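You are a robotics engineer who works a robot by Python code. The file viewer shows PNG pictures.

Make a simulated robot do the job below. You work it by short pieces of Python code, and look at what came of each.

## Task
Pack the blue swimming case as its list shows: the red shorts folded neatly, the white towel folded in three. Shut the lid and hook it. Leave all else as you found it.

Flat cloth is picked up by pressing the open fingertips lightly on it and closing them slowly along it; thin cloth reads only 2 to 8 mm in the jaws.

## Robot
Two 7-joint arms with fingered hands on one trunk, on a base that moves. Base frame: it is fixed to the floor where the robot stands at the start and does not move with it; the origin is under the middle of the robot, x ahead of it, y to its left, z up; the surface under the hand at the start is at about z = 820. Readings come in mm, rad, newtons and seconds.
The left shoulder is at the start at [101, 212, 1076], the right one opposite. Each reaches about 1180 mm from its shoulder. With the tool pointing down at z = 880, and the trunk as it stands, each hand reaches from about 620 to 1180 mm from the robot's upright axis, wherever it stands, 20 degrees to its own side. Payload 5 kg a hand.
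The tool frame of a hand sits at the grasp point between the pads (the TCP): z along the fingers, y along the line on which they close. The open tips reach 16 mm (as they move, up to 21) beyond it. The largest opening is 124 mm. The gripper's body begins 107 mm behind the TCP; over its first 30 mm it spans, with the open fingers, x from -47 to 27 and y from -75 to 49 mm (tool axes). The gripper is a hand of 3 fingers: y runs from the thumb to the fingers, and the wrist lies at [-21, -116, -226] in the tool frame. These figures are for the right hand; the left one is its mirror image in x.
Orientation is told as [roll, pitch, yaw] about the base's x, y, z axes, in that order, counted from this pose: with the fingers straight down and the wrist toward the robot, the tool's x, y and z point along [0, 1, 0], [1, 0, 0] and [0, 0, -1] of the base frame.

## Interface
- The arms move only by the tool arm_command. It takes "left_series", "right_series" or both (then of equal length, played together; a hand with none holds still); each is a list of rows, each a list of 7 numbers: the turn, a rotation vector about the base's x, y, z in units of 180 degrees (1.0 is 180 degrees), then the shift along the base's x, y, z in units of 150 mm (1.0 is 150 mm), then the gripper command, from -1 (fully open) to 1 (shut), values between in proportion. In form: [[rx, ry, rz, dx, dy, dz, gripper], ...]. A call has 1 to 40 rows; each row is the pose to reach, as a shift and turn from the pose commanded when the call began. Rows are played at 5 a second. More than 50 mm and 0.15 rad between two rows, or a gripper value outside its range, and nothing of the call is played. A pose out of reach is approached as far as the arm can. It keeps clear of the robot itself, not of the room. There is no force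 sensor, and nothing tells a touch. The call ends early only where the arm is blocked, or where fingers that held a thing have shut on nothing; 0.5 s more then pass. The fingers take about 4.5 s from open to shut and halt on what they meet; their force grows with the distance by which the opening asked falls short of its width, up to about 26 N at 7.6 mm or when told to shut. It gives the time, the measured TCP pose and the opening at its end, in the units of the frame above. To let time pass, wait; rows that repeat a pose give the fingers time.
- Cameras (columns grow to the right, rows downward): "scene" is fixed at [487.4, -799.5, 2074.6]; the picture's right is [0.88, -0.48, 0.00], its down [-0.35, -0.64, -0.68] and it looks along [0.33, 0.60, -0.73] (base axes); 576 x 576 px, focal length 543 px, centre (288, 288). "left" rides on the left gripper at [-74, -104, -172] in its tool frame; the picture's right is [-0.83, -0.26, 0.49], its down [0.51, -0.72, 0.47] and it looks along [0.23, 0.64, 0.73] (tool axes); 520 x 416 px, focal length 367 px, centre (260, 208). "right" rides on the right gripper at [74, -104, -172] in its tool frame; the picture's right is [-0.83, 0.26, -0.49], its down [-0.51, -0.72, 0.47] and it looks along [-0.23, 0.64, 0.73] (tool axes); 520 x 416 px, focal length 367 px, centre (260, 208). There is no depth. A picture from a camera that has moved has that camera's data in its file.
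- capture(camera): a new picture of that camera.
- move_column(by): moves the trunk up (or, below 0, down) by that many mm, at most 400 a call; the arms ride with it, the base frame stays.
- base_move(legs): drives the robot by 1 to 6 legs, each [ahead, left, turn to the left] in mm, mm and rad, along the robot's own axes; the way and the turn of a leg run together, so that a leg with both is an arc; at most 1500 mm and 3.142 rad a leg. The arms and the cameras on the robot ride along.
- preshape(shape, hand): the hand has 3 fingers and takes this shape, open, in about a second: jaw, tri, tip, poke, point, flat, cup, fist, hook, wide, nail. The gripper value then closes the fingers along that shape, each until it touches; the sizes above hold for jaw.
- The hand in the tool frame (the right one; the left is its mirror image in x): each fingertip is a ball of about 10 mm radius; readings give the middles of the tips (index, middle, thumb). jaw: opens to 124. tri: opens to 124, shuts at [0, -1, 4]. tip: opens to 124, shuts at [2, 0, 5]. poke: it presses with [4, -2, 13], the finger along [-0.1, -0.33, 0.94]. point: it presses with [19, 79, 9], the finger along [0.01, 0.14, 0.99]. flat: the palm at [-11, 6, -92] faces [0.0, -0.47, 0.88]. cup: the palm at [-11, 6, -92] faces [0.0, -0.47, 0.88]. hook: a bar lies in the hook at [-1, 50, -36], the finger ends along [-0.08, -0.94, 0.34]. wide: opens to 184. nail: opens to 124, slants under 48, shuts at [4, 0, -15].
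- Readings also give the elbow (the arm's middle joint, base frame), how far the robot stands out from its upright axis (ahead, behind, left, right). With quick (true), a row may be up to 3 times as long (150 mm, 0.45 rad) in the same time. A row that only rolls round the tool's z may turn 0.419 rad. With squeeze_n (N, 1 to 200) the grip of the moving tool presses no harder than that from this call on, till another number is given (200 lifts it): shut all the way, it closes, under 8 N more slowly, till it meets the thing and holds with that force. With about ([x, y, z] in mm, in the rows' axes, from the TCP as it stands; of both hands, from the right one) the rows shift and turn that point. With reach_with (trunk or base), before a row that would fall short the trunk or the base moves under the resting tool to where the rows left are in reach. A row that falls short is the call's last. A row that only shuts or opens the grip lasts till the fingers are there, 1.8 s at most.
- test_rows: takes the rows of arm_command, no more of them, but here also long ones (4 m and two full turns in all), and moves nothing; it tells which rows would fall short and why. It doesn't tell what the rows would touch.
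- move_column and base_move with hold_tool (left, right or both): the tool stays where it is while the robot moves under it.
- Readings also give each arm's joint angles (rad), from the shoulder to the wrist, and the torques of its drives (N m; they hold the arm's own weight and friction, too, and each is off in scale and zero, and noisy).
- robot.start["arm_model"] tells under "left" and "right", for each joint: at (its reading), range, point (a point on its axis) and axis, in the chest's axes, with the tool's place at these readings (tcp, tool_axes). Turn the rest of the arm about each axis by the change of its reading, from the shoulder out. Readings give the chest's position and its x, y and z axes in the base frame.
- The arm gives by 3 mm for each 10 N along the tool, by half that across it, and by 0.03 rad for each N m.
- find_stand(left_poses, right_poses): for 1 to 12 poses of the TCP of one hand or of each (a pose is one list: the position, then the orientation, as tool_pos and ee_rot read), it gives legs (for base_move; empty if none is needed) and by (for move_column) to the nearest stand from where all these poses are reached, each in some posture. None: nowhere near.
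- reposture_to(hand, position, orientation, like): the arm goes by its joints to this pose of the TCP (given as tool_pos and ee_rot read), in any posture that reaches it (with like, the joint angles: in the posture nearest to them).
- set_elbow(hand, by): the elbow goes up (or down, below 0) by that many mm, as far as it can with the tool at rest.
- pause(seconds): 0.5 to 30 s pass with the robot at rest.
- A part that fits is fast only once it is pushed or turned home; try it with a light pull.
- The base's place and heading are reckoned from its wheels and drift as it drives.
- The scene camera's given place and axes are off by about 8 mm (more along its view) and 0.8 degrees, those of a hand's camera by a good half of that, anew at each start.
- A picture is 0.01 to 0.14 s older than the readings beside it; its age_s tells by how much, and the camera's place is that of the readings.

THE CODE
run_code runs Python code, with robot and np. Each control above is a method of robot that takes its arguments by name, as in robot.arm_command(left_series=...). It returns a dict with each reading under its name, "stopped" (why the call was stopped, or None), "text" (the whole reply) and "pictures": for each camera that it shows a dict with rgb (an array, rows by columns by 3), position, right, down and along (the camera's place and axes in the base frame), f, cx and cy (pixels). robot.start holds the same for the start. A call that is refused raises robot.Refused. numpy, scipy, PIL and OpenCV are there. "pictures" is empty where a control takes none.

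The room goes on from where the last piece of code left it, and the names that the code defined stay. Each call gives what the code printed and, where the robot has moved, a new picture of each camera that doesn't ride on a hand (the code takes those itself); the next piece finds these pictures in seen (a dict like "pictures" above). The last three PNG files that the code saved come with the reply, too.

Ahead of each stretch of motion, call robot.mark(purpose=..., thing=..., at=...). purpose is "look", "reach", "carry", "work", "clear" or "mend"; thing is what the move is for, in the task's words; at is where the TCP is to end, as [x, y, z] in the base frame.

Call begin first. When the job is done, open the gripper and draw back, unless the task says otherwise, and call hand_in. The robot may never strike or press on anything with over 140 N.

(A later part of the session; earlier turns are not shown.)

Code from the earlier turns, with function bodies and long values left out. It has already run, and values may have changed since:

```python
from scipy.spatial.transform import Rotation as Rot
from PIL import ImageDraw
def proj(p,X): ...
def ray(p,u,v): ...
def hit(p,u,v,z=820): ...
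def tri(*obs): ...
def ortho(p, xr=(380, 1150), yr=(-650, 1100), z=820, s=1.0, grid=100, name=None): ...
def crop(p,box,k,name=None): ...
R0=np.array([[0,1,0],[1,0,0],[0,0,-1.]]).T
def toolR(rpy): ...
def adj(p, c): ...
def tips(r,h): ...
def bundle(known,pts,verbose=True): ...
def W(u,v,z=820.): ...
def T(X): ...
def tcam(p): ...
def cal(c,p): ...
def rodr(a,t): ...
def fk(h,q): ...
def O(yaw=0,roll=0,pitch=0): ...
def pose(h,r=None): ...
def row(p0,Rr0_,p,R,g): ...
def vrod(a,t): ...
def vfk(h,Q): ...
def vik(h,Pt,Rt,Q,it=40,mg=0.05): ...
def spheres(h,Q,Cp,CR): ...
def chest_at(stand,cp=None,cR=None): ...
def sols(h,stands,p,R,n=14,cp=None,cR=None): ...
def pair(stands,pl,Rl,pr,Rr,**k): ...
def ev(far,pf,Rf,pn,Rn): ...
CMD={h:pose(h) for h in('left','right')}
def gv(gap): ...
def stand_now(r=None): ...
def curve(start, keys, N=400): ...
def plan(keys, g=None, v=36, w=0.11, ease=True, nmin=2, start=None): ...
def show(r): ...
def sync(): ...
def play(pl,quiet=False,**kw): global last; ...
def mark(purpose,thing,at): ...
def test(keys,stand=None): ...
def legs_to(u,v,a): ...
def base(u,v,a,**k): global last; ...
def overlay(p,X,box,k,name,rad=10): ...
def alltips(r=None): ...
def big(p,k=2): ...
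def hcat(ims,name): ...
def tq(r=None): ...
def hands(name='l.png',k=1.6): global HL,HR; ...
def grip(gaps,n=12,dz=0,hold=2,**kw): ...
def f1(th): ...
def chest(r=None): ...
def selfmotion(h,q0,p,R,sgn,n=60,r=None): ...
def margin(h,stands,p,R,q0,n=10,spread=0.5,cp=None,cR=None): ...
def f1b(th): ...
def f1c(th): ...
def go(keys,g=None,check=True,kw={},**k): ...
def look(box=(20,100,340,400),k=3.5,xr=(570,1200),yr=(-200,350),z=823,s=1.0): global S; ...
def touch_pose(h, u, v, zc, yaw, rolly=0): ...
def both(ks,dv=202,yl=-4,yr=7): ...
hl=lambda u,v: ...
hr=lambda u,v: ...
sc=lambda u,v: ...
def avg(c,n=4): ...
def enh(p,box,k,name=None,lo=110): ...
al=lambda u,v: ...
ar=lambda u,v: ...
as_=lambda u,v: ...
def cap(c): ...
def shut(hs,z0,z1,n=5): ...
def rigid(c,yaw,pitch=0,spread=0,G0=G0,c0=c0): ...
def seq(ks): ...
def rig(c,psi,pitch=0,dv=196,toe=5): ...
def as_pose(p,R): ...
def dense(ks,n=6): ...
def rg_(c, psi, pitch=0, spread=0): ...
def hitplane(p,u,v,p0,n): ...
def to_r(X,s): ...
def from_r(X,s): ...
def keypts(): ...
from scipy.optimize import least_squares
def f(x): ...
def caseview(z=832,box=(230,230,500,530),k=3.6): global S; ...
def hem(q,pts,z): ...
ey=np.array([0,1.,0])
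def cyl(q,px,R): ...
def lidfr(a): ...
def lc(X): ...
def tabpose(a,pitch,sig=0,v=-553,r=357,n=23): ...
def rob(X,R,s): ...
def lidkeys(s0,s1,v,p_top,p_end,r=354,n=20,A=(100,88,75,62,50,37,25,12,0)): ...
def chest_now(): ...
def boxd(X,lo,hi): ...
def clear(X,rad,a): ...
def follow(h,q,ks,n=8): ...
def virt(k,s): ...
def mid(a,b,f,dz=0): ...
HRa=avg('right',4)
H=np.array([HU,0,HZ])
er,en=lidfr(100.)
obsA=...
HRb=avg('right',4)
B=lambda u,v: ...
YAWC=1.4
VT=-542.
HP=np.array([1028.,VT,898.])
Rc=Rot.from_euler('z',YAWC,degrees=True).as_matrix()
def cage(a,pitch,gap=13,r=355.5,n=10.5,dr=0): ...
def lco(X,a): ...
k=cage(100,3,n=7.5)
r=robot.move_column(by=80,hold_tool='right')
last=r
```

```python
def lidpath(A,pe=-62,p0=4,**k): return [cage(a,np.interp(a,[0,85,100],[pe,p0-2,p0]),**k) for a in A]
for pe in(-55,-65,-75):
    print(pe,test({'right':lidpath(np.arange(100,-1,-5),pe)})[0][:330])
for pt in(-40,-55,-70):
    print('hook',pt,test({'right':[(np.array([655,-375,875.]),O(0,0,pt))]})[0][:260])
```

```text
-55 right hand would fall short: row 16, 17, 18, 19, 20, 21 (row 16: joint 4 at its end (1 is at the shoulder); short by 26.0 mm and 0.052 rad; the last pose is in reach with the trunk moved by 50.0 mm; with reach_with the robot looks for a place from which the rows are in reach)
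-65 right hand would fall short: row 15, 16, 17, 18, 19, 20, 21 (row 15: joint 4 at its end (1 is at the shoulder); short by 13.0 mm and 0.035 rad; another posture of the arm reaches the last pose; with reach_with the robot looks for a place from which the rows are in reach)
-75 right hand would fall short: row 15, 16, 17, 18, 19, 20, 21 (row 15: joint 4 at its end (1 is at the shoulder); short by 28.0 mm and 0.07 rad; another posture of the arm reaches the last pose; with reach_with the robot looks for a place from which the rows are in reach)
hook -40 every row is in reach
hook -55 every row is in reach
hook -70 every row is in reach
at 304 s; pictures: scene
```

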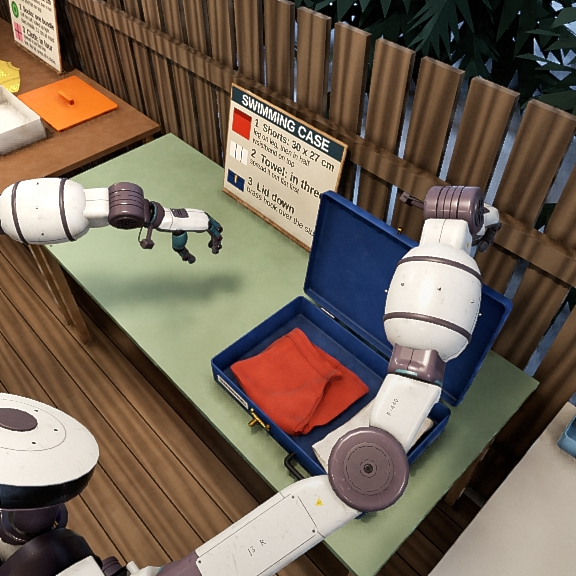

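```python
def cage(a,pitch,gap=13,r=355.5,n=10.5,dr=0,sig=0):
    er,en=lidfr(a);R=Rot.from_euler('y',pitch,degrees=True).as_matrix()@Rot.from_euler('x',-sig,degrees=True).as_matrix()@R0
    th=er*(r+dr)+en*n;p=th-R@np.array([0,-(gap/2+10),4.])
    return HP+Rc@p,Rc@R
def lidpath(A,pe=-62,p0=4,se=0,**k): return [cage(a,np.interp(a,[0,85,100],[pe,p0-2,p0]),sig=np.interp(a,[25,85],[se,0]),**k) for a in A]
for se in(20,28,35,42):
  for pe in(-55,-62):
    print(se,pe,test({'right':lidpath(np.arange(100,-1,-5),pe,se=se)})[0][:200])
Cp,CR=chest_now();q=np.array(last['right_joint angles']);A=np.arange(100,-1,-10)
for a,(q,ok) in zip(A,follow('right',q,lidpath(A,-58,se=35),n=4)):
    X,rad=spheres('right',q[None],Cp,CR);print(a,ok,q.round(2),'elbow',X[0,3].round(0),'wrist',X[0,9].round(0),clear(X[0,:12],rad[:12],a),'cam',X[0,15].round(0))
```

```text
20 -55 right hand would fall short: row 17, 18, 19, 20, 21 (row 17: joint 4 at its end (1 is at the shoulder); short by 32.0 mm and 0.07 rad; another posture of the arm reaches the last pose; with reach_with
20 -62 right hand would fall short: row 16, 17, 18, 19, 20, 21 (row 16: joint 4 at its end (1 is at the shoulder); short by 19.0 mm and 0.035 rad; another posture of the arm reaches the last pose; with reach
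28 -55 right hand would fall short: row 18, 19, 20, 21 (row 18: joint 4, 6 at its end (1 is at the shoulder); short by 31.0 mm and 0.052 rad; another posture of the arm reaches the last pose; with reach_with
28 -62 right hand would fall short: row 17, 18, 19, 20, 21 (row 17: joint 4, 6 at its end (1 is at the shoulder); short by 16.0 mm and 0.035 rad; another posture of the arm reaches the last pose; with reach_
35 -55 every row is in reach
35 -62 every row is in reach
42 -55 every row is in reach
42 -62 every row is in reach
100 True [ 2.47  0.12 -1.33  0.34  1.29 -1.41  0.21] elbow [ 612. -629. 1315.] wrist [1018. -564. 1482.] [398.0, 358.0, 91.0] cam [1023. -468. 1428.]
90 True [ 2.45  0.39 -1.34  0.91  1.28 -1.49  0.5 ] elbow [ 598. -753. 1296.] wrist [ 951. -565. 1487.] [392.0, 347.0, 91.0] cam [ 958. -470. 1433.]
80 True [ 2.45  0.54 -1.35  1.27  1.23 -1.53  0.68] elbow [ 573. -822. 1288.] wrist [ 872. -555. 1478.] [391.0, 359.0, 90.0] cam [ 883. -463. 1420.]
70 True [ 2.46  0.66 -1.39  1.6   1.11 -1.56  0.84] elbow [ 547. -870. 1283.] wrist [ 784. -534. 1448.] [393.0, 375.0, 89.0] cam [ 803. -448. 1383.]
60 True [ 2.47  0.73 -1.43  1.87  0.97 -1.63  0.99] elbow [ 527. -900. 1278.] wrist [ 702. -513. 1403.] [396.0, 380.0, 87.0] cam [ 731. -433. 1334.]
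50 True [ 2.46  0.77 -1.49  2.1   0.82 -1.73  1.13] elbow [ 517. -914. 1271.] wrist [ 629. -492. 1344.] [395.0, 345.0, 83.0] cam [ 670. -420. 1272.]
40 True [ 2.44  0.76 -1.59  2.29  0.63 -1.89  1.26] elbow [ 523. -912. 1262.] wrist [ 567. -471. 1272.] [370.0, 293.0, 79.0] cam [ 621. -408. 1200.]
30 False [ 2.55  0.68 -1.88  2.41  0.53 -1.98  1.52] elbow [ 534. -880. 1298.] wrist [ 520. -451. 1190.] [306.0, 230.0, 71.0] cam [ 582. -393. 1120.]
20 False [ 2.83  0.34 -2.39  2.48  0.68 -1.98  2.12] elbow [ 535. -743. 1425.] wrist [ 484. -441. 1105.] [236.0, 170.0, 67.0] cam [ 558. -390. 1041.]
10 False [ 2.82  0.   -2.54  2.48  0.81 -1.98  2.61] elbow [ 553. -586. 1429.] wrist [ 447. -418. 1033.] [175.0, 127.0, 77.0] cam [ 524. -359.  981.]
0 False [ 2.7  -0.27 -2.54  2.43  0.98 -1.98  2.97] elbow [ 560. -459. 1368.] wrist [ 400. -372.  965.] [111.0, 113.0, 106.0] cam [ 475. -304.  923.]
at 304 s; pictures: scene
```

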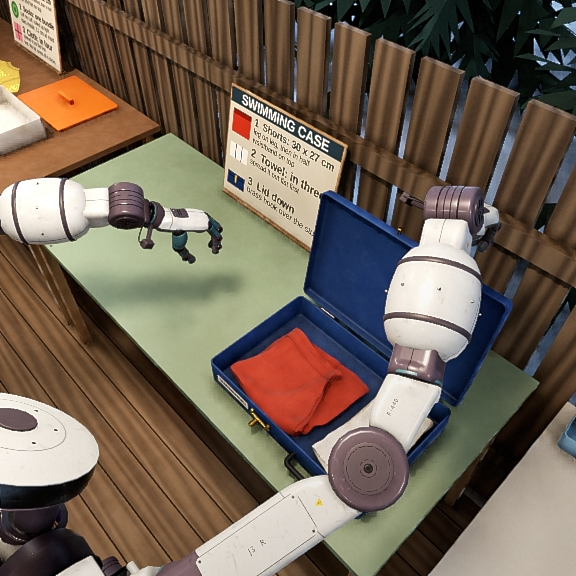

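```python
c=stand_now()
for du in(100,130,160):
    print(du,test({'right':lidpath(np.arange(70,-1,-5),-62)},stand=(c[0]-du,c[1],c[2]))[0][:160])
k=cage(100,5,n=7.5);print(k[0])
go({'right':[(k[0]+[-1,0,19],cage(100,-1)[1]),k]},g={'right':[gv(40),gv(26)]},v=8,w=0.04,kw=dict(quiet=True))
grip({'right':13},n=3,hold=1)
print([lco(x,100) for x in T(tips(last,'right'))])
HRc=avg('right',4);crop(HRc,(130,170,380,400),4.2,'a.png')
```

```text
100 every row is in reach
130 every row is in reach
160 every row is in reach
[1113.87817763 -539.90118255 1249.3435039 ]
left [ 794.3  -14.4 1111. ] err [-1.6  0.   1.6] [-0.  -0.1  0. ] gap 42.2 tipz [1111.2 1111.4 1101.7] elbow [ 261.  245. 1319.]
right [1109.6 -539.6 1252.7] err [-4.2  0.3  3.4] [-0.   0.4 -0.4] gap 18.3 tipz [1250.2 1249.5 1252.6] elbow [ 610. -616. 1320.]
t 307.6 stand [  65.4 -408.9    1.2] [("right joints allow a turn about the tool's z of", [0.349, 0.0])]
[array([363.1,  31.2,   8.1]), array([362.7,  32.6, -15.1]), array([360.3,   1.2,   0. ])]
at 308 s; pictures: scene, a.png
```

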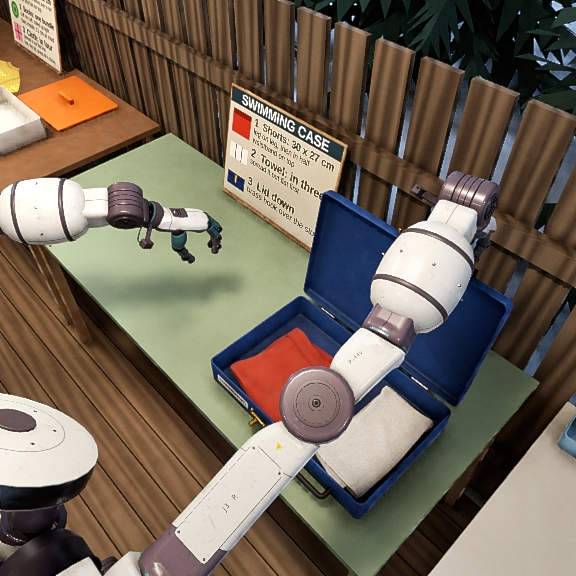

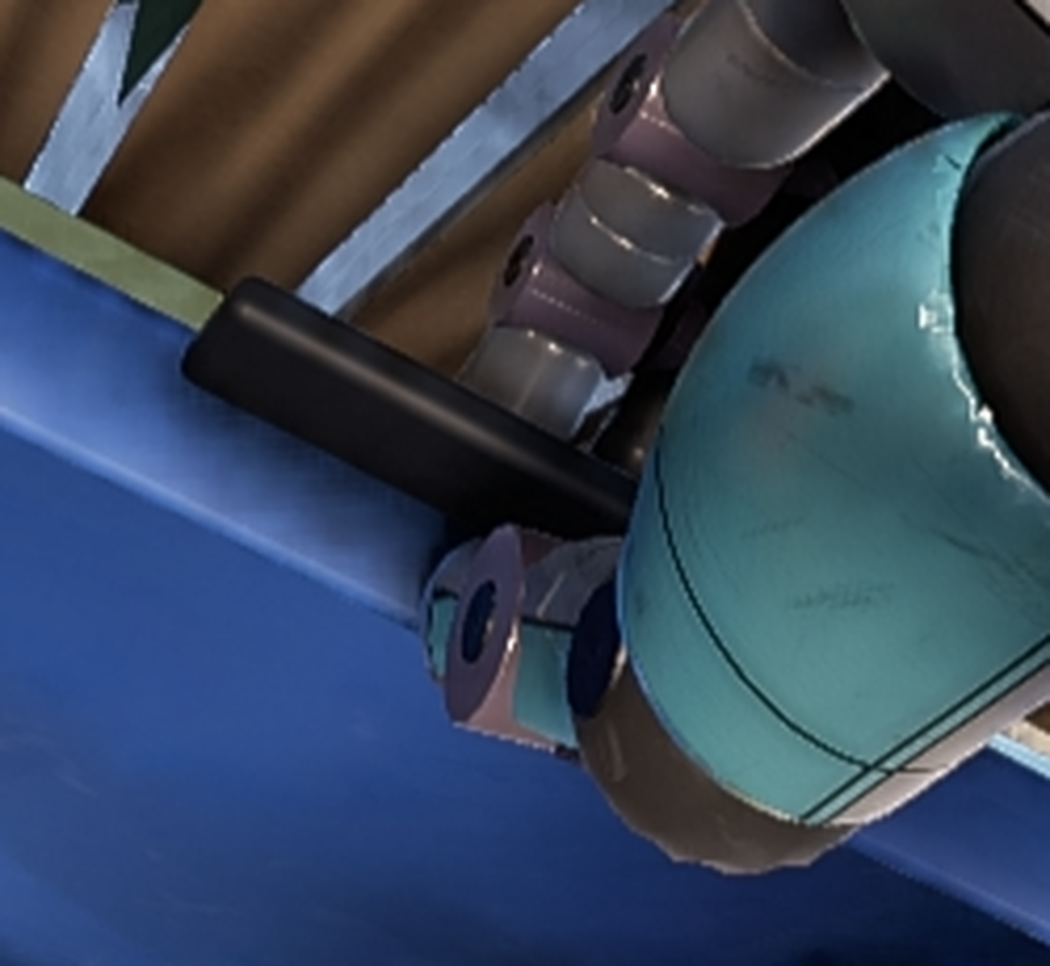

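```python
tq();print(last['right_joint angles'],last['chest position'],last['chest axes'])
C=lambda u,v:(HRc,130+u/4.2,170+v/4.2)
for nm,px in[('base',(187,374)),('top inner',(240,303)),('top outer',(247,279))]:
    X=hitplane(*C(*px),[0,-491.3,0],ey);print(nm,X.round(1),lco(X,100))
for rr in(344,349):
    print(rr,[lco(hitplane(*C(*p),HP+lidfr(100)[0]*rr,lidfr(100)[0]),100).tolist() for p in[(0,410),(400,612),(187,374),(440,510),(0,228)]])
overlay(HRc,T(tips(last,'right')),(130,170,380,400),4.2,'a.png')
```

```text
left [26.14, 20.98, 20.76, -5.18, -0.31, 1.49, 0.47] [[-9.0, 31.9, 5.0], [15.9, 31.9, 5.9], [0.6, -32.2, 3.8]]
   right [74.02, -2.35, 5.98, 3.69, -0.2, 2.86, 0.22] [[7.8, 12.2, 1.4], [-15.4, 13.8, 1.9], [-0.5, -17.8, 1.8]]
[2.48, 0.099, -1.314, 0.284, 1.285, -1.433, 0.185] [238.3, -354.5, 1163.8] [[0.8064, 0.2396, -0.5407], [-0.2848, 0.9586, -0.0001], [0.5182, 0.154, 0.8412]]
base [1107.7 -491.3 1232.1] [343.1  21.7  48.7]
top inner [1113.5 -491.3 1247.5] [359.3  24.7  48.6]
top outer [1120.1 -491.3 1241.4] [354.4  32.3  48.4]
344 [[344.3, 3.6, 68.1], [344.0, 3.7, 9.0], [344.2, 21.0, 48.9], [344.0, 20.7, 7.9], [344.3, 27.4, 80.1]]
349 [[349.3, 0.9, 68.2], [349.0, 1.0, 10.8], [349.2, 17.8, 49.5], [349.0, 17.5, 9.7], [349.3, 24.0, 79.9]]
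at 308 s; pictures: a.png
```

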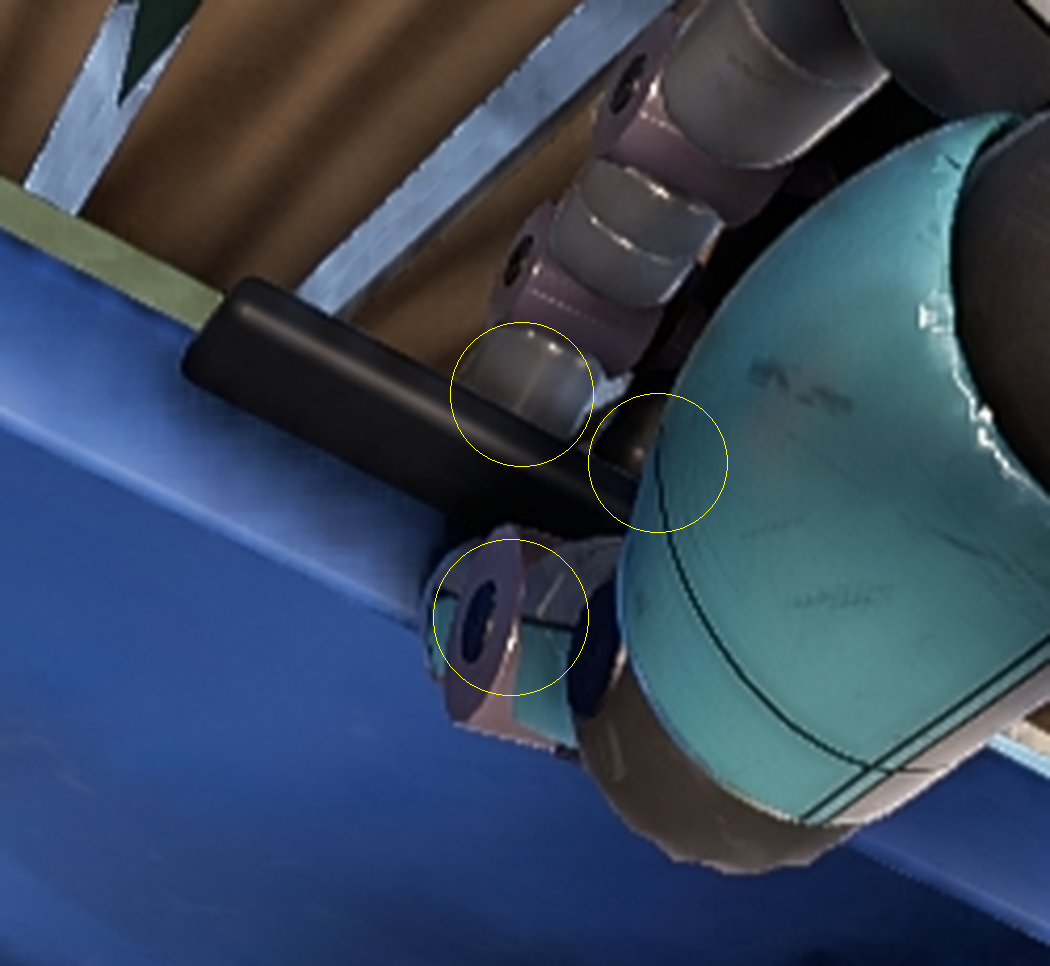

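```python
mark('work','lid of the swimming case',tuple(cage(70,-7)[0]))
ks=[cage(99.3,4,n=7.5,r=358.5),cage(95,4,n=7.5,r=358.5),cage(88,3,n=7.5,r=358)]
go({'right':ks},v=9,w=0.04);tq()
def lidlook(a):
    global HRd
    print([lco(x,a) for x in T(tips(last,'right'))])
    HRd=avg('right',4);im=overlay(HRd,T(tips(last,'right')),(100,150,380,410),3.8,None);d=ImageDraw.Draw(im)
    er,en=lidfr(a)
    for r_,n_ in[(344,0),(344,19),(362,19),(362,26)]:
        uv=proj(HRd,[HP+Rc@(er*r_+en*n_+[0,v,0]) for v in(50,-48)])[0];d.line([tuple((p-[100,150])*3.8) for p in uv],fill=(255,0,0))
    im.save('a.png')
lidlook(88)
```

```text
left [ 795.1  -14.5 1110.7] err [-0.8 -0.1  1.3] [0. 0. 0.] gap 42.2 tipz [1110.9 1111.1 1101.4] elbow [ 260.  245. 1318.]
right [1038.5 -541.1 1261.4] err [-1.2  0.6  2.2] [ 0.  -0.2 -0.1] gap 14.3 tipz [1257.2 1256.9 1259.5] elbow [ 593. -767. 1295.]
t 310.1 stand [  65.5 -408.9    1.2] [("right joints allow a turn about the tool's z of", [1.222, -1.047])]
   left [26.61, 21.52, 21.31, -5.03, -0.38, 1.49, 0.49] [[-9.0, 31.9, 5.0], [15.9, 31.9, 5.9], [0.6, -32.2, 3.8]]
   right [68.9, -3.34, 15.23, 1.44, -0.13, 1.03, 0.37] [[7.7, 13.5, 3.5], [-14.7, 14.0, 3.8], [-0.4, -15.8, 2.7]]
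[array([358.2,  36.4,   8.3]), array([357.9,  36.8, -14.1]), array([3.614e+02, 7.200e+00, 3.000e-01])]
at 310 s; pictures: scene, a.png
```

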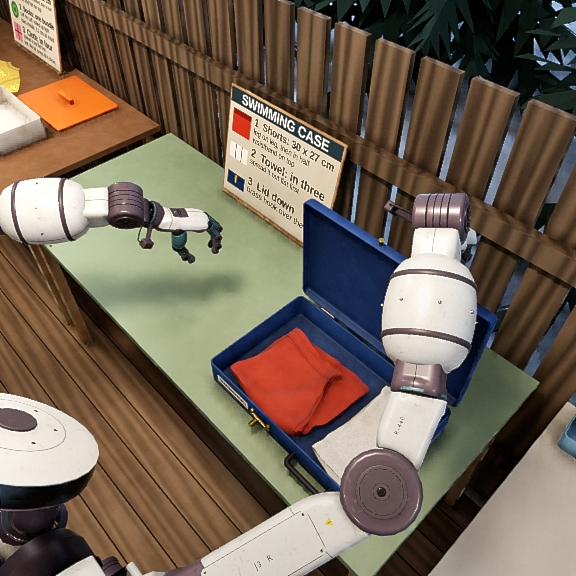

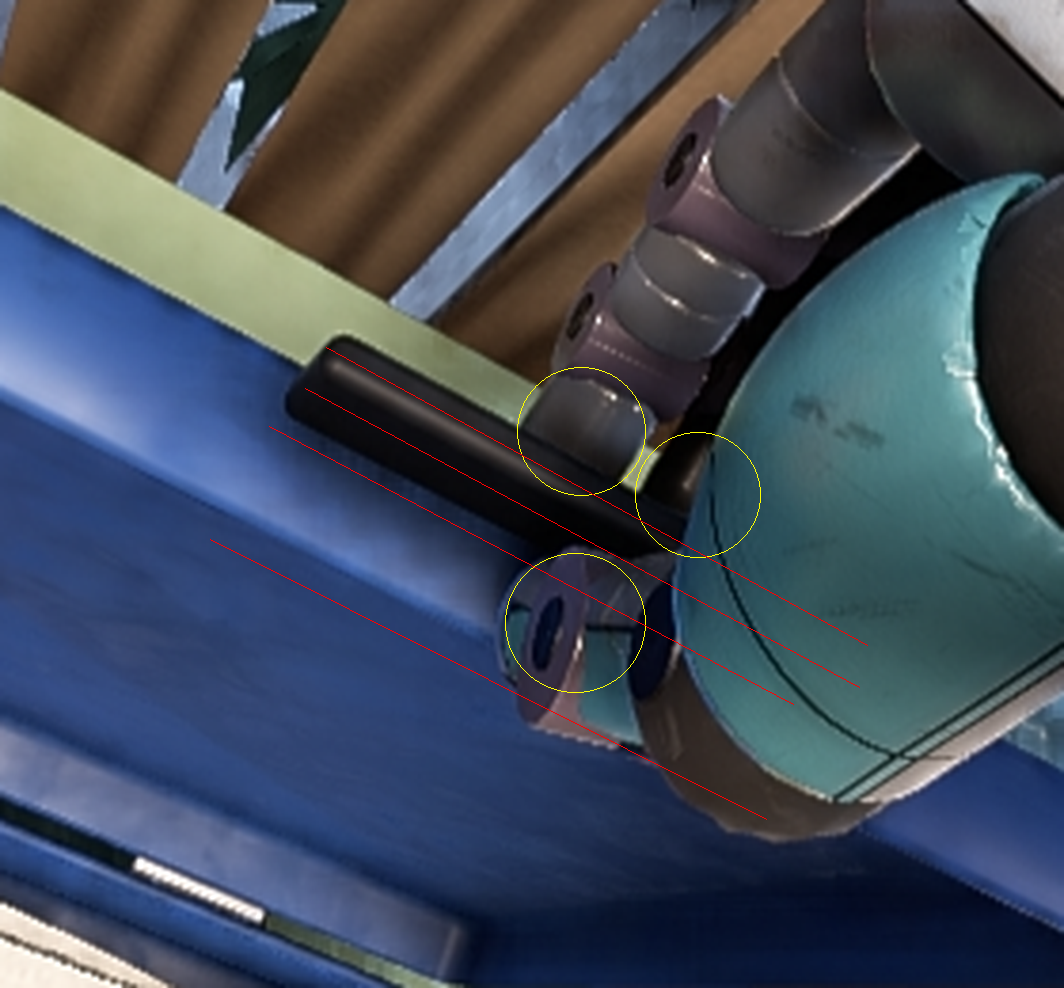

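```python
D=lambda u,v:(HRd,100+u/3.8,150+v/3.8)
hcat([crop(HRa,(130,340,200,390),10),crop(HRd,(120,360,190,410),10)],'a.png')
print(tri((HRa,(1130-884)/1.7,612/1.7),D(135,863)),tri((HRa,(1181-884)/1.7,633/1.7),D(263,916)))
print(hit(*D(135,863),898),hit(*D(263,916),898),hit(*D(135,863),905),HRd['position'],HRa['position'])
S=avg('scene',8);crop(S,(280,185,420,325),7,'l.png')
```

```text
(array([1026.60486639, -558.51097302,  898.67428021]), array([0., 0.])) (array([1028.15854122, -606.68059944,  901.74145023]), array([0.2, 0.2]))
[1026.70824836 -558.57092106  898.        ] [1028.74812083 -607.82958685  898.        ] [1025.63736919 -557.44768803  905.        ] [ 943.96584355 -471.78334976 1438.86105169] [ 786.59507535 -466.71168953 1443.00107067]
at 310 s; pictures: a.png, l.png
```

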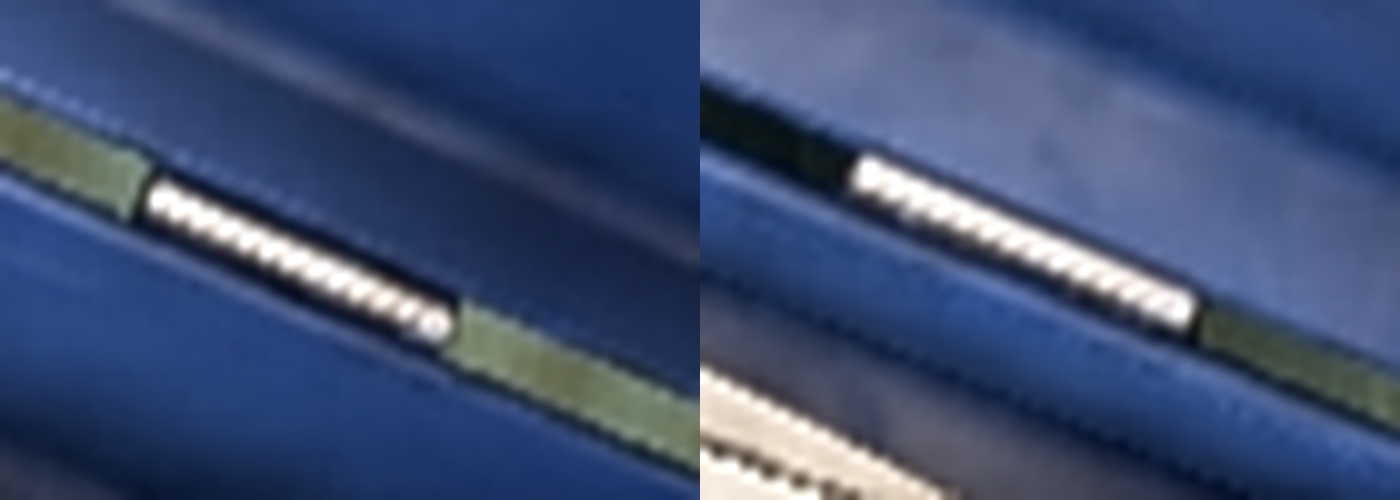

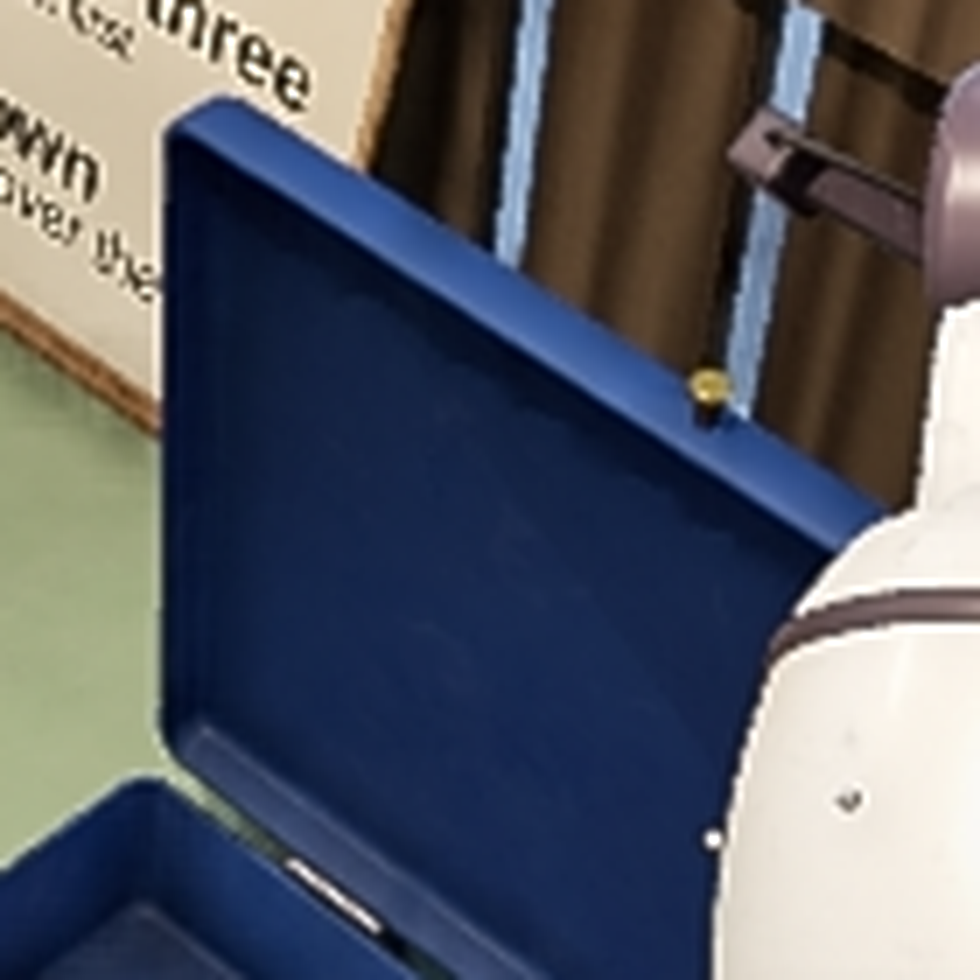

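```python
ks=[cage(a,pt,n=7.5,r=r_) for a,pt,r_ in[(83,1,358),(78,-2,357.8),(72,-6,357.5)]]
go({'right':ks},v=16,w=0.05);tq();lidlook(72);HRe=HRd
c=stand_now();print(test({'right':[CMD['right']]},stand=(c[0]-115,c[1],c[2])))
```

```text
left [ 795.   -14.4 1110.7] err [-0.8  0.   1.3] [0. 0. 0.] gap 42.2 tipz [1110.9 1111.1 1101.4] elbow [ 260.  245. 1318.]
right [ 938.8 -543.6 1248.6] err [-1.9  0.5  2.6] [-0.1 -0.1 -0.2] gap 9.6 tipz [1245.4 1244.3 1242.3] elbow [ 548. -876. 1267.]
t 312.4 stand [  65.5 -408.9    1.2] [("right joints allow a turn about the tool's z of", [2.094, -2.094])]
   left [26.54, 21.46, 20.91, -5.0, -0.34, 1.53, 0.46] [[-9.0, 31.9, 5.0], [15.9, 31.9, 5.9], [0.6, -32.2, 3.8]]
   right [60.12, -4.46, 18.61, -1.5, -0.71, 1.19, 0.44] [[7.8, 13.1, 4.6], [-15.2, 13.4, 5.8], [0.1, -19.6, 4.3]]
[array([353.8,  35.4,   8.3]), array([352.6,  35.4, -14.7]), array([360.9,   3.4,   0.7])]
['every row is in reach']
at 312 s; pictures: scene, a.png
```

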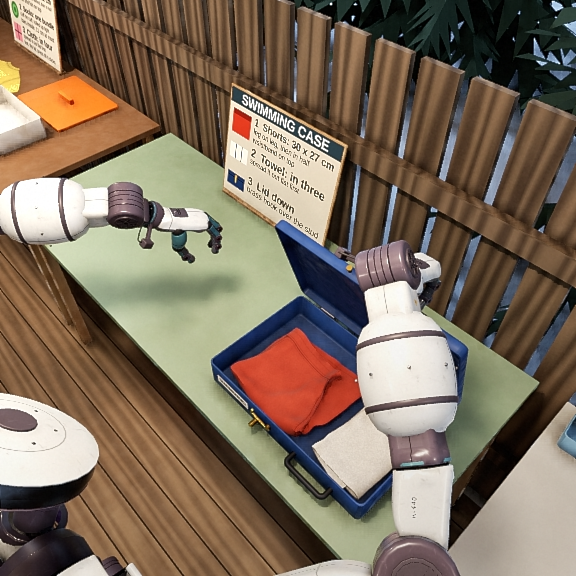

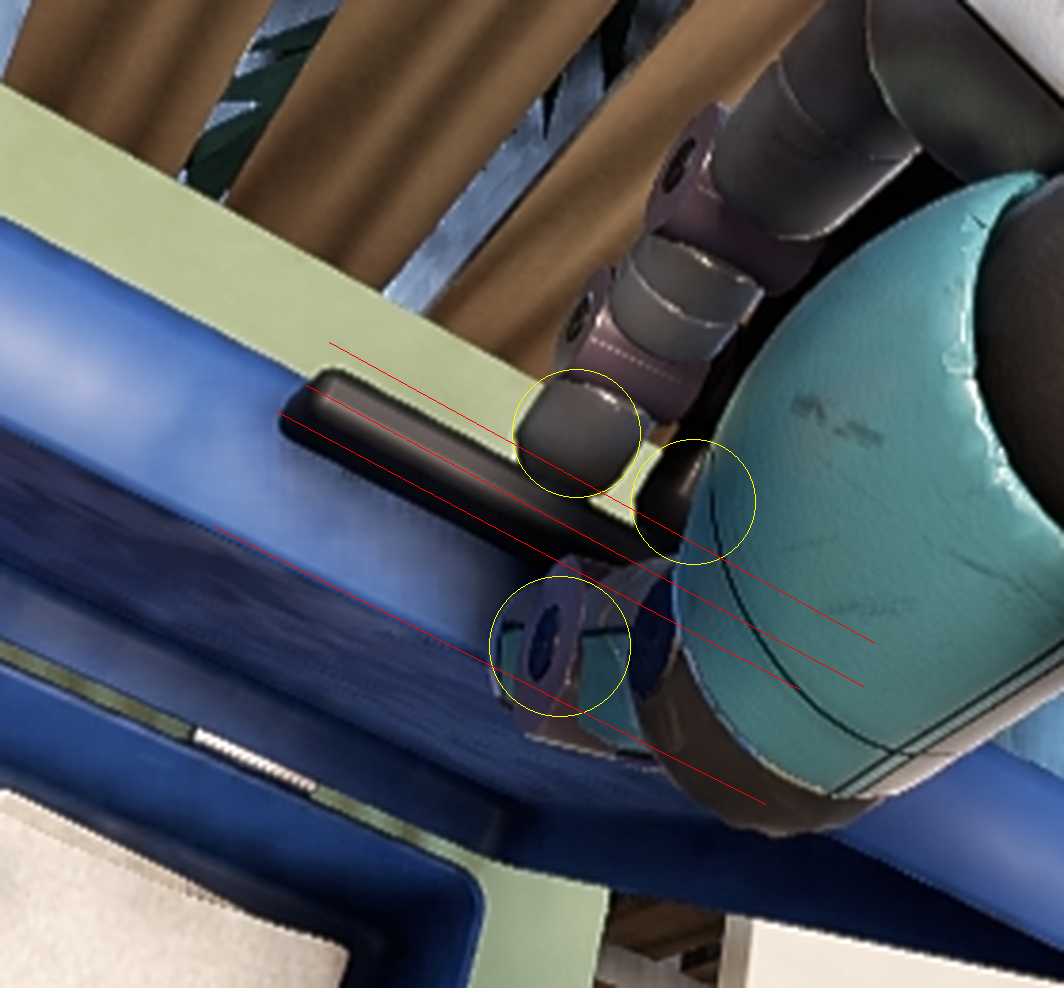

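```python
HRe=avg('right',8);crop(HRe,(150,220,320,370),6,'a.png')
def ray2(q,u,v):
    d=Rc.T@ray(q,u,v);o=Rc.T@(q['position']-HP);return o[[0,2]],d[[0,2]]/np.linalg.norm(d[[0,2]])
views={'a':(HRa,dict(rim=(110+420/5,50+452/5),base=(110+720/5,50+570/5),top=(110+760/5,50+488/5),back=(110+380/5,50+347/5))),
'b':(HRb,dict(rim=(60+300/3.2,120+655/3.2),base=(60+400/3.2,120+608/3.2),top=(60+450/3.2,120+525/3.2),back=(60+150/3.2,120+456/3.2))),
'c':(HRc,dict(rim=(130+250/4.2,170+538/4.2),base=(130+320/4.2,170+447/4.2),top=(130+400/4.2,170+350/4.2),back=(130+100/4.2,170+280/4.2))),
'd':(D(0,0)[0],None),
'e':(HRe,dict(rim=(100+300/3.8,150+562/3.8),base=(100+400/3.8,150+497/3.8),top=(100+430/3.8,150+415/3.8),back=(100+150/3.8,150+296/3.8)))}
del views['d']
def resid(x):
    Rw,n0,Rt,n1,nb,a0,ac,ae,nr=x;P=dict(rim=(Rw,nr),base=(Rw,n0),top=(Rt,n1),back=(Rw,nb));o=[]
    for k,(q,f) in views.items():
        er,en=lidfr(dict(a=a0,b=a0,c=ac,e=ae)[k])
        for nm,px in f.items():
            O2,d=ray2(q,*px);X=(er*P[nm][0]+en*P[nm][1])[[0,2]]-O2;o.append(X[0]*d[1]-X[1]*d[0])
    return np.array(o+[nr*0.5])
s=least_squares(resid,[344,19,362,26,26,100,100,72,0]);print(s.x.round(1),s.fun.round(1))
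print([lco(x,s.x[7]) for x in T(tips(last,'right'))])
```

```text
[341.2  18.7 362.2  24.5  26.5 100.5 100.7  71.9   0.5] [-2.6  2.5 -0.3  0.2 -0.7  0.4  0.6  0.2  0.5 -0.1 -0.  -0.4  1.4 -1.3
 -0.3  0.1  0.3]
[array([353.7,  35.8,   8.3]), array([352.6,  35.8, -14.7]), array([360.8,   3.9,   0.7])]
at 312 s; pictures: a.png
```

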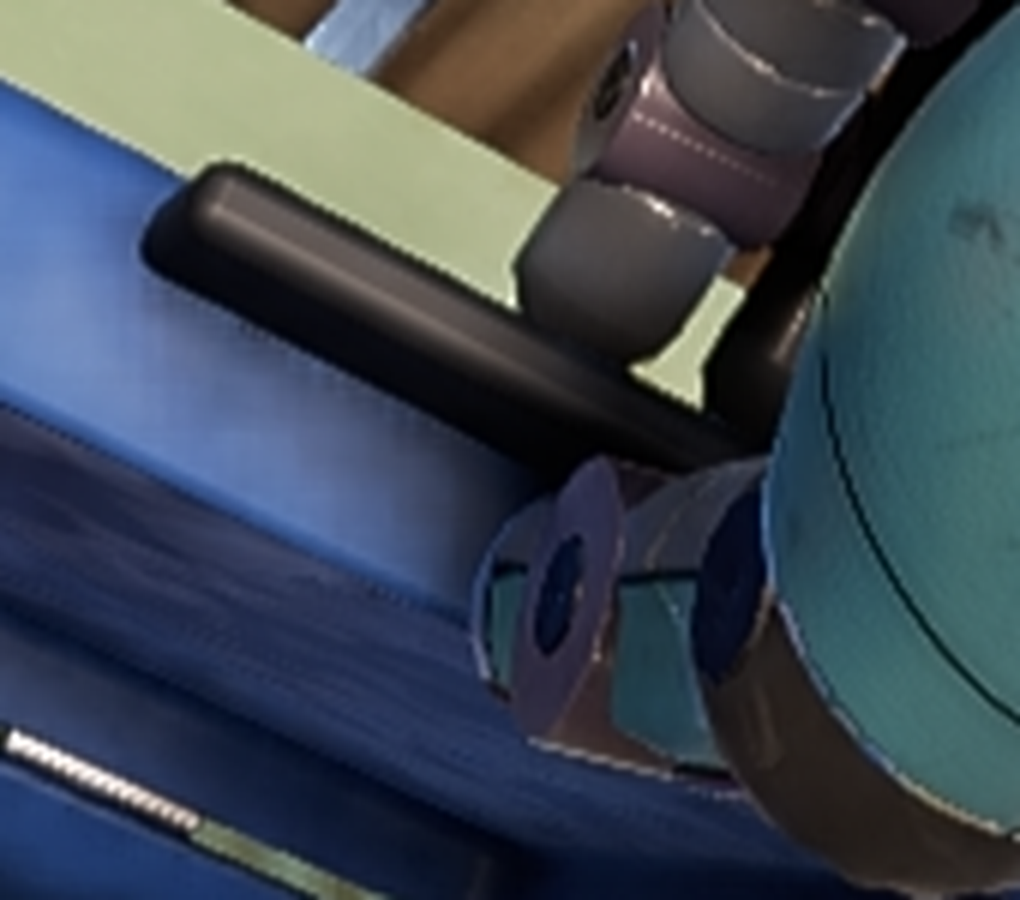

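```python
go({'right':[cage(70,-7.5,n=7.5,r=355.3)]},v=10,w=0.05,kw=dict(quiet=True))
keep=CMD['right'];p0=pose('right')[0]
r=robot.base_move(legs=[[-115,0,0]],hold_tool='right');last=r;sync();show(r);print(CMD['right'][0]-p0);tq();lidlook(70)
crop(HRd,(100,330,260,416),6,'l.png')
```

```text
left [ 679.6  -16.4 1110.9] err [0. 0. 0.] [0. 0. 0.] gap 42.5 tipz [1111.1 1111.3 1101.6] elbow [ 145.  242. 1317.]
right [ 927.3 -542.9 1243.3] err [0. 0. 0.] [0. 0. 0.] gap 9.3 tipz [1240.4 1240.3 1237. ] elbow [ 467. -816. 1269.]
t 316.6 stand [ -46.8 -410.4    1.7] []
[ 0.42754858  0.81682447 -0.1       ]
   left [25.91, 20.98, 20.96, -5.64, -0.15, 1.53, 0.36] [[-9.0, 31.9, 5.0], [15.9, 31.9, 5.9], [0.6, -32.2, 3.8]]
   right [66.27, -3.91, 17.31, -1.42, -1.03, 1.41, 0.26] [[7.8, 13.1, 4.6], [-14.5, 13.3, 4.8], [0.4, -20.3, 3.7]]
[array([351.5,  35.3,   9.3]), array([351.4,  35.4, -13. ]), array([359.7,   2.9,   2. ])]
at 317 s; pictures: scene, a.png, l.png
```

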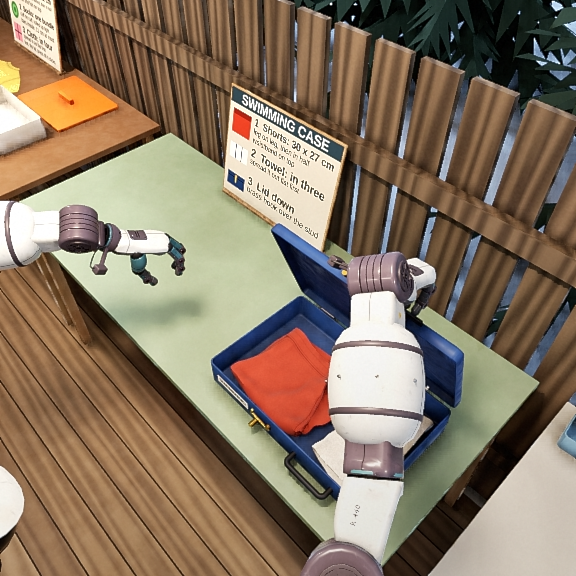

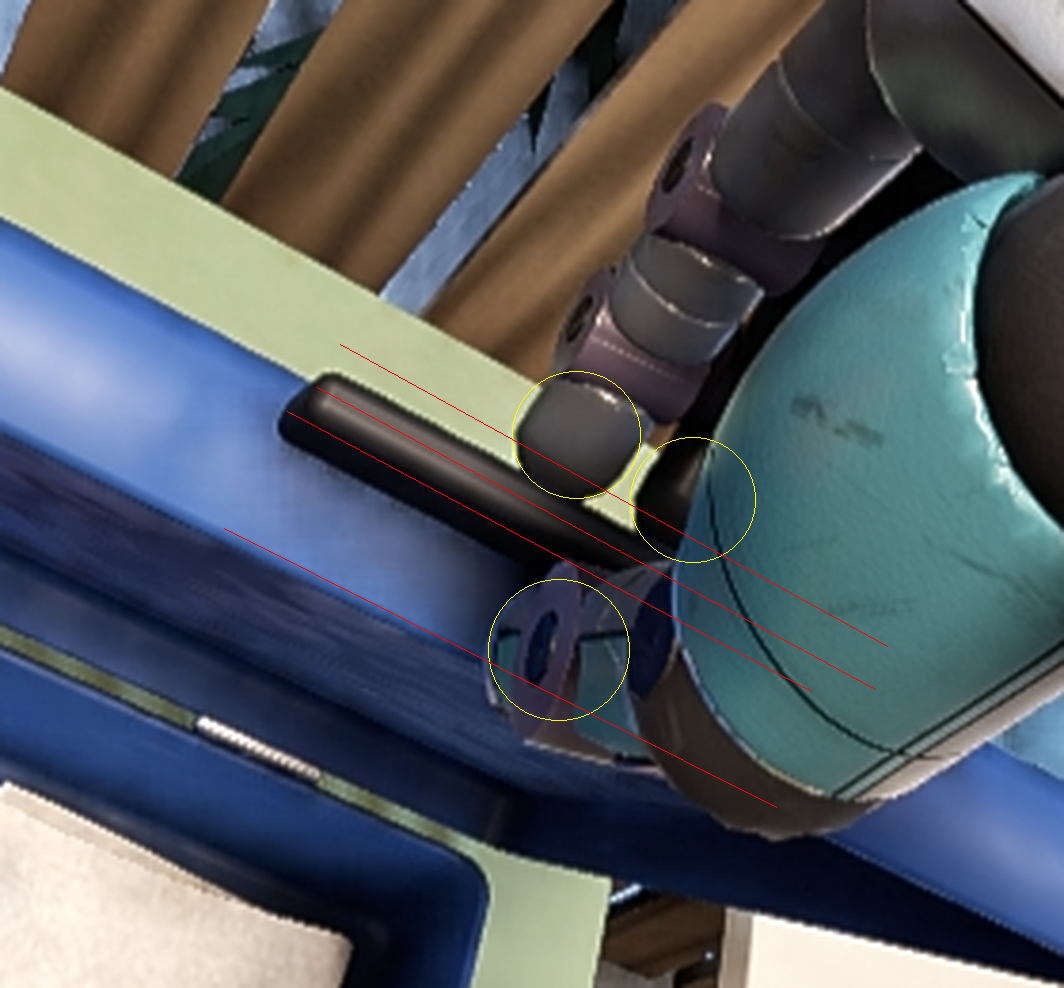

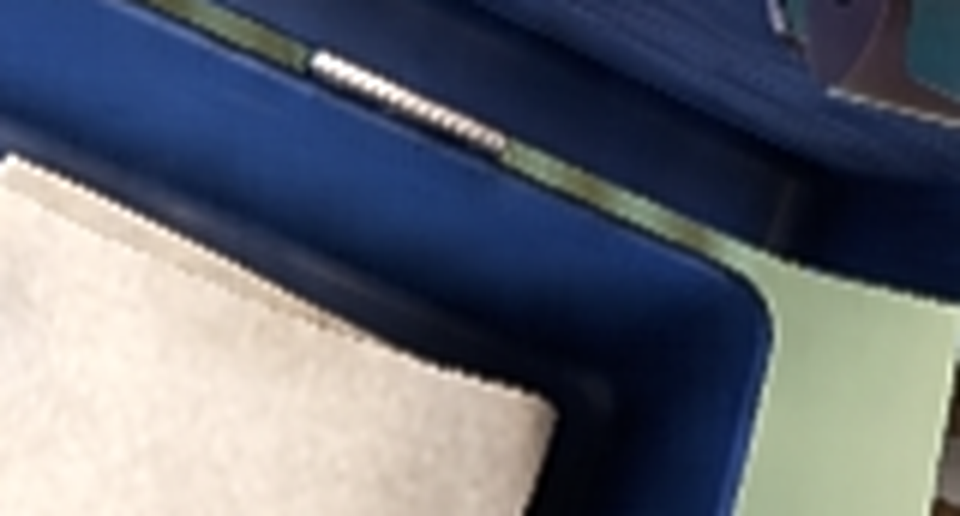

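```python
h1=[hit(HRe,100+195/3.8,150+735/3.8,898),hit(HRe,100+315/3.8,150+787/3.8,898)];h2=[hit(HRd,100+198/3.8,150+722/3.8,898),hit(HRd,100+321/3.8,150+775/3.8,898)]
print(np.round(h1,1),np.round(h2,1));dH=np.mean(h2,0)-np.mean(h1,0);print(dH)
HP=HP+[dH[0],dH[1],0];YAWC=1.6;Rc=Rot.from_euler('z',YAWC,degrees=True).as_matrix()
print([lco(x,70) for x in T(tips(last,'right'))])
def lp(A): return [cage(a,np.interp(a,[0,70],[-70,-7.5]),gap=21,n=3.2,r=np.interp(a,[0,60,70],[356,357.8,359])) for a in A]
print(lp([70])[0][0],CMD['right'][0],test({'right':lp(np.arange(65,-1,-5))}))
mark('work','lid of the swimming case',tuple(lp([0])[0][0]))
go({'right':lp(np.arange(65,29,-5))},v=22,w=0.07);tq();lidlook(30)
```

```text
[[1026.6 -558.7  898. ]
 [1029.  -607.6  898. ]] [[1026.7 -556.3  898. ]
 [1029.4 -606.4  898. ]]
[0.31321821 1.79394339 0.        ]
[array([351.7,  35. ,   7.8]), array([351.5,  35. , -14.5]), array([359.9,   2.5,   0.6])]
[ 928.37649705 -542.99754199 1243.08568171] [ 927.28690229 -542.9075896  1243.3       ] ['every row is in reach']
left [ 679.1  -16.5 1111.2] err [-0.5 -0.1  0.3] [0. 0. 0.] gap 42.5 tipz [1111.4 1111.6 1101.9] elbow [ 144.  242. 1317.]
right [ 730.7 -548.  1097.4] err [-2.5  0.5  1.2] [0.1 0.  0.2] gap 9.6 tipz [1103. 1103. 1081.] elbow [ 345. -992. 1137.]
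t 319.8 stand [ -46.9 -410.3    1.7] [("right joints allow a turn about the tool's z of", [0.873, -4.538])]
   left [26.65, 21.61, 20.93, -4.74, -0.31, 1.49, 0.48] [[-9.0, 31.9, 5.0], [15.9, 31.9, 5.9], [0.6, -32.2, 3.8]]
   right [46.91, -1.13, 20.05, -2.51, -2.5, 0.56, 0.38] [[7.8, 13.1, 4.6], [-14.5, 13.3, 4.8], [-0.5, -19.8, 3.9]]
[array([349.4,  35. ,   8.4]), array([349. ,  35.2, -13.9]), array([359.5,   3.7,   0. ])]
at 320 s; pictures: scene, a.png
```

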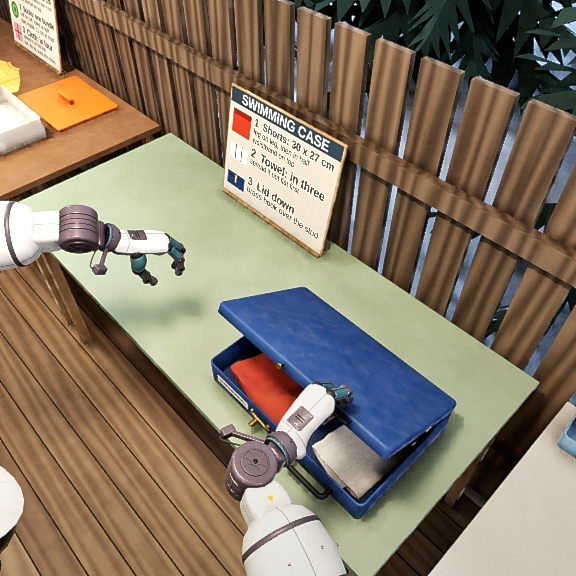

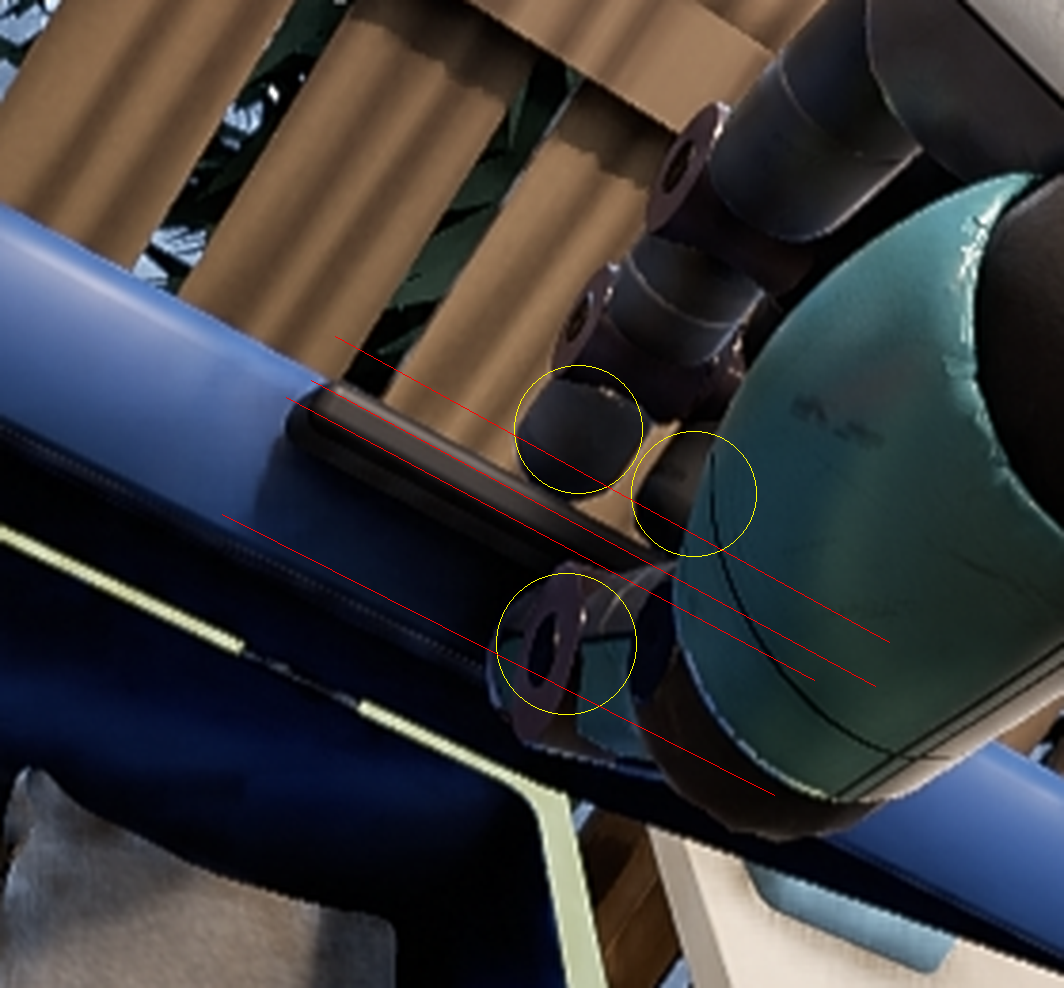

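```python
def lp(A): return [cage(a,np.interp(a,[0,70],[-70,-7.5]),gap=21,n=3.2,r=np.interp(a,[0,30],[357,357.2])) for a in A]
go({'right':lp([25,20,15,10,6,3,1.5,0])},v=13,w=0.05);tq();lidlook(0)
S=avg('scene',6);crop(S,(190,270,480,540),3.6,'l.png');HRf=HRd;big(HRd,2).save('r.png')
```

```text
left [ 678.6  -16.6 1111.3] err [-1.  -0.2  0.4] [0. 0. 0.] gap 42.5 tipz [1111.5 1111.7 1102. ] elbow [ 145.  242. 1317.]
right [ 672.6 -550.3  927.1] err [-2.1 -0.2  5.3] [ 0.3 -0.7  0.3] gap 12.4 tipz [940.8 941.1 911.8] elbow [ 309. -992. 1006.]
t 323.5 stand [ -46.9 -410.3    1.7] [("right joints allow a turn about the tool's z of", [3.142, -5.061])]
   left [26.41, 20.96, 20.53, -5.06, -0.26, 1.53, 0.42] [[-9.0, 31.9, 5.0], [15.9, 31.9, 5.9], [0.6, -32.2, 3.8]]
   right [32.89, 3.59, 11.07, 4.0, 1.62, 0.76, 0.23] [[7.9, 16.6, 6.2], [-16.4, 16.9, 5.6], [0.4, -15.5, 2.1]]
[array([344.6,  42.8,   7.7]), array([344.9,  43.1, -16.6]), array([3.59e+02, 1.38e+01, 3.00e-01])]
at 324 s; pictures: scene, a.png, l.png, r.png
```

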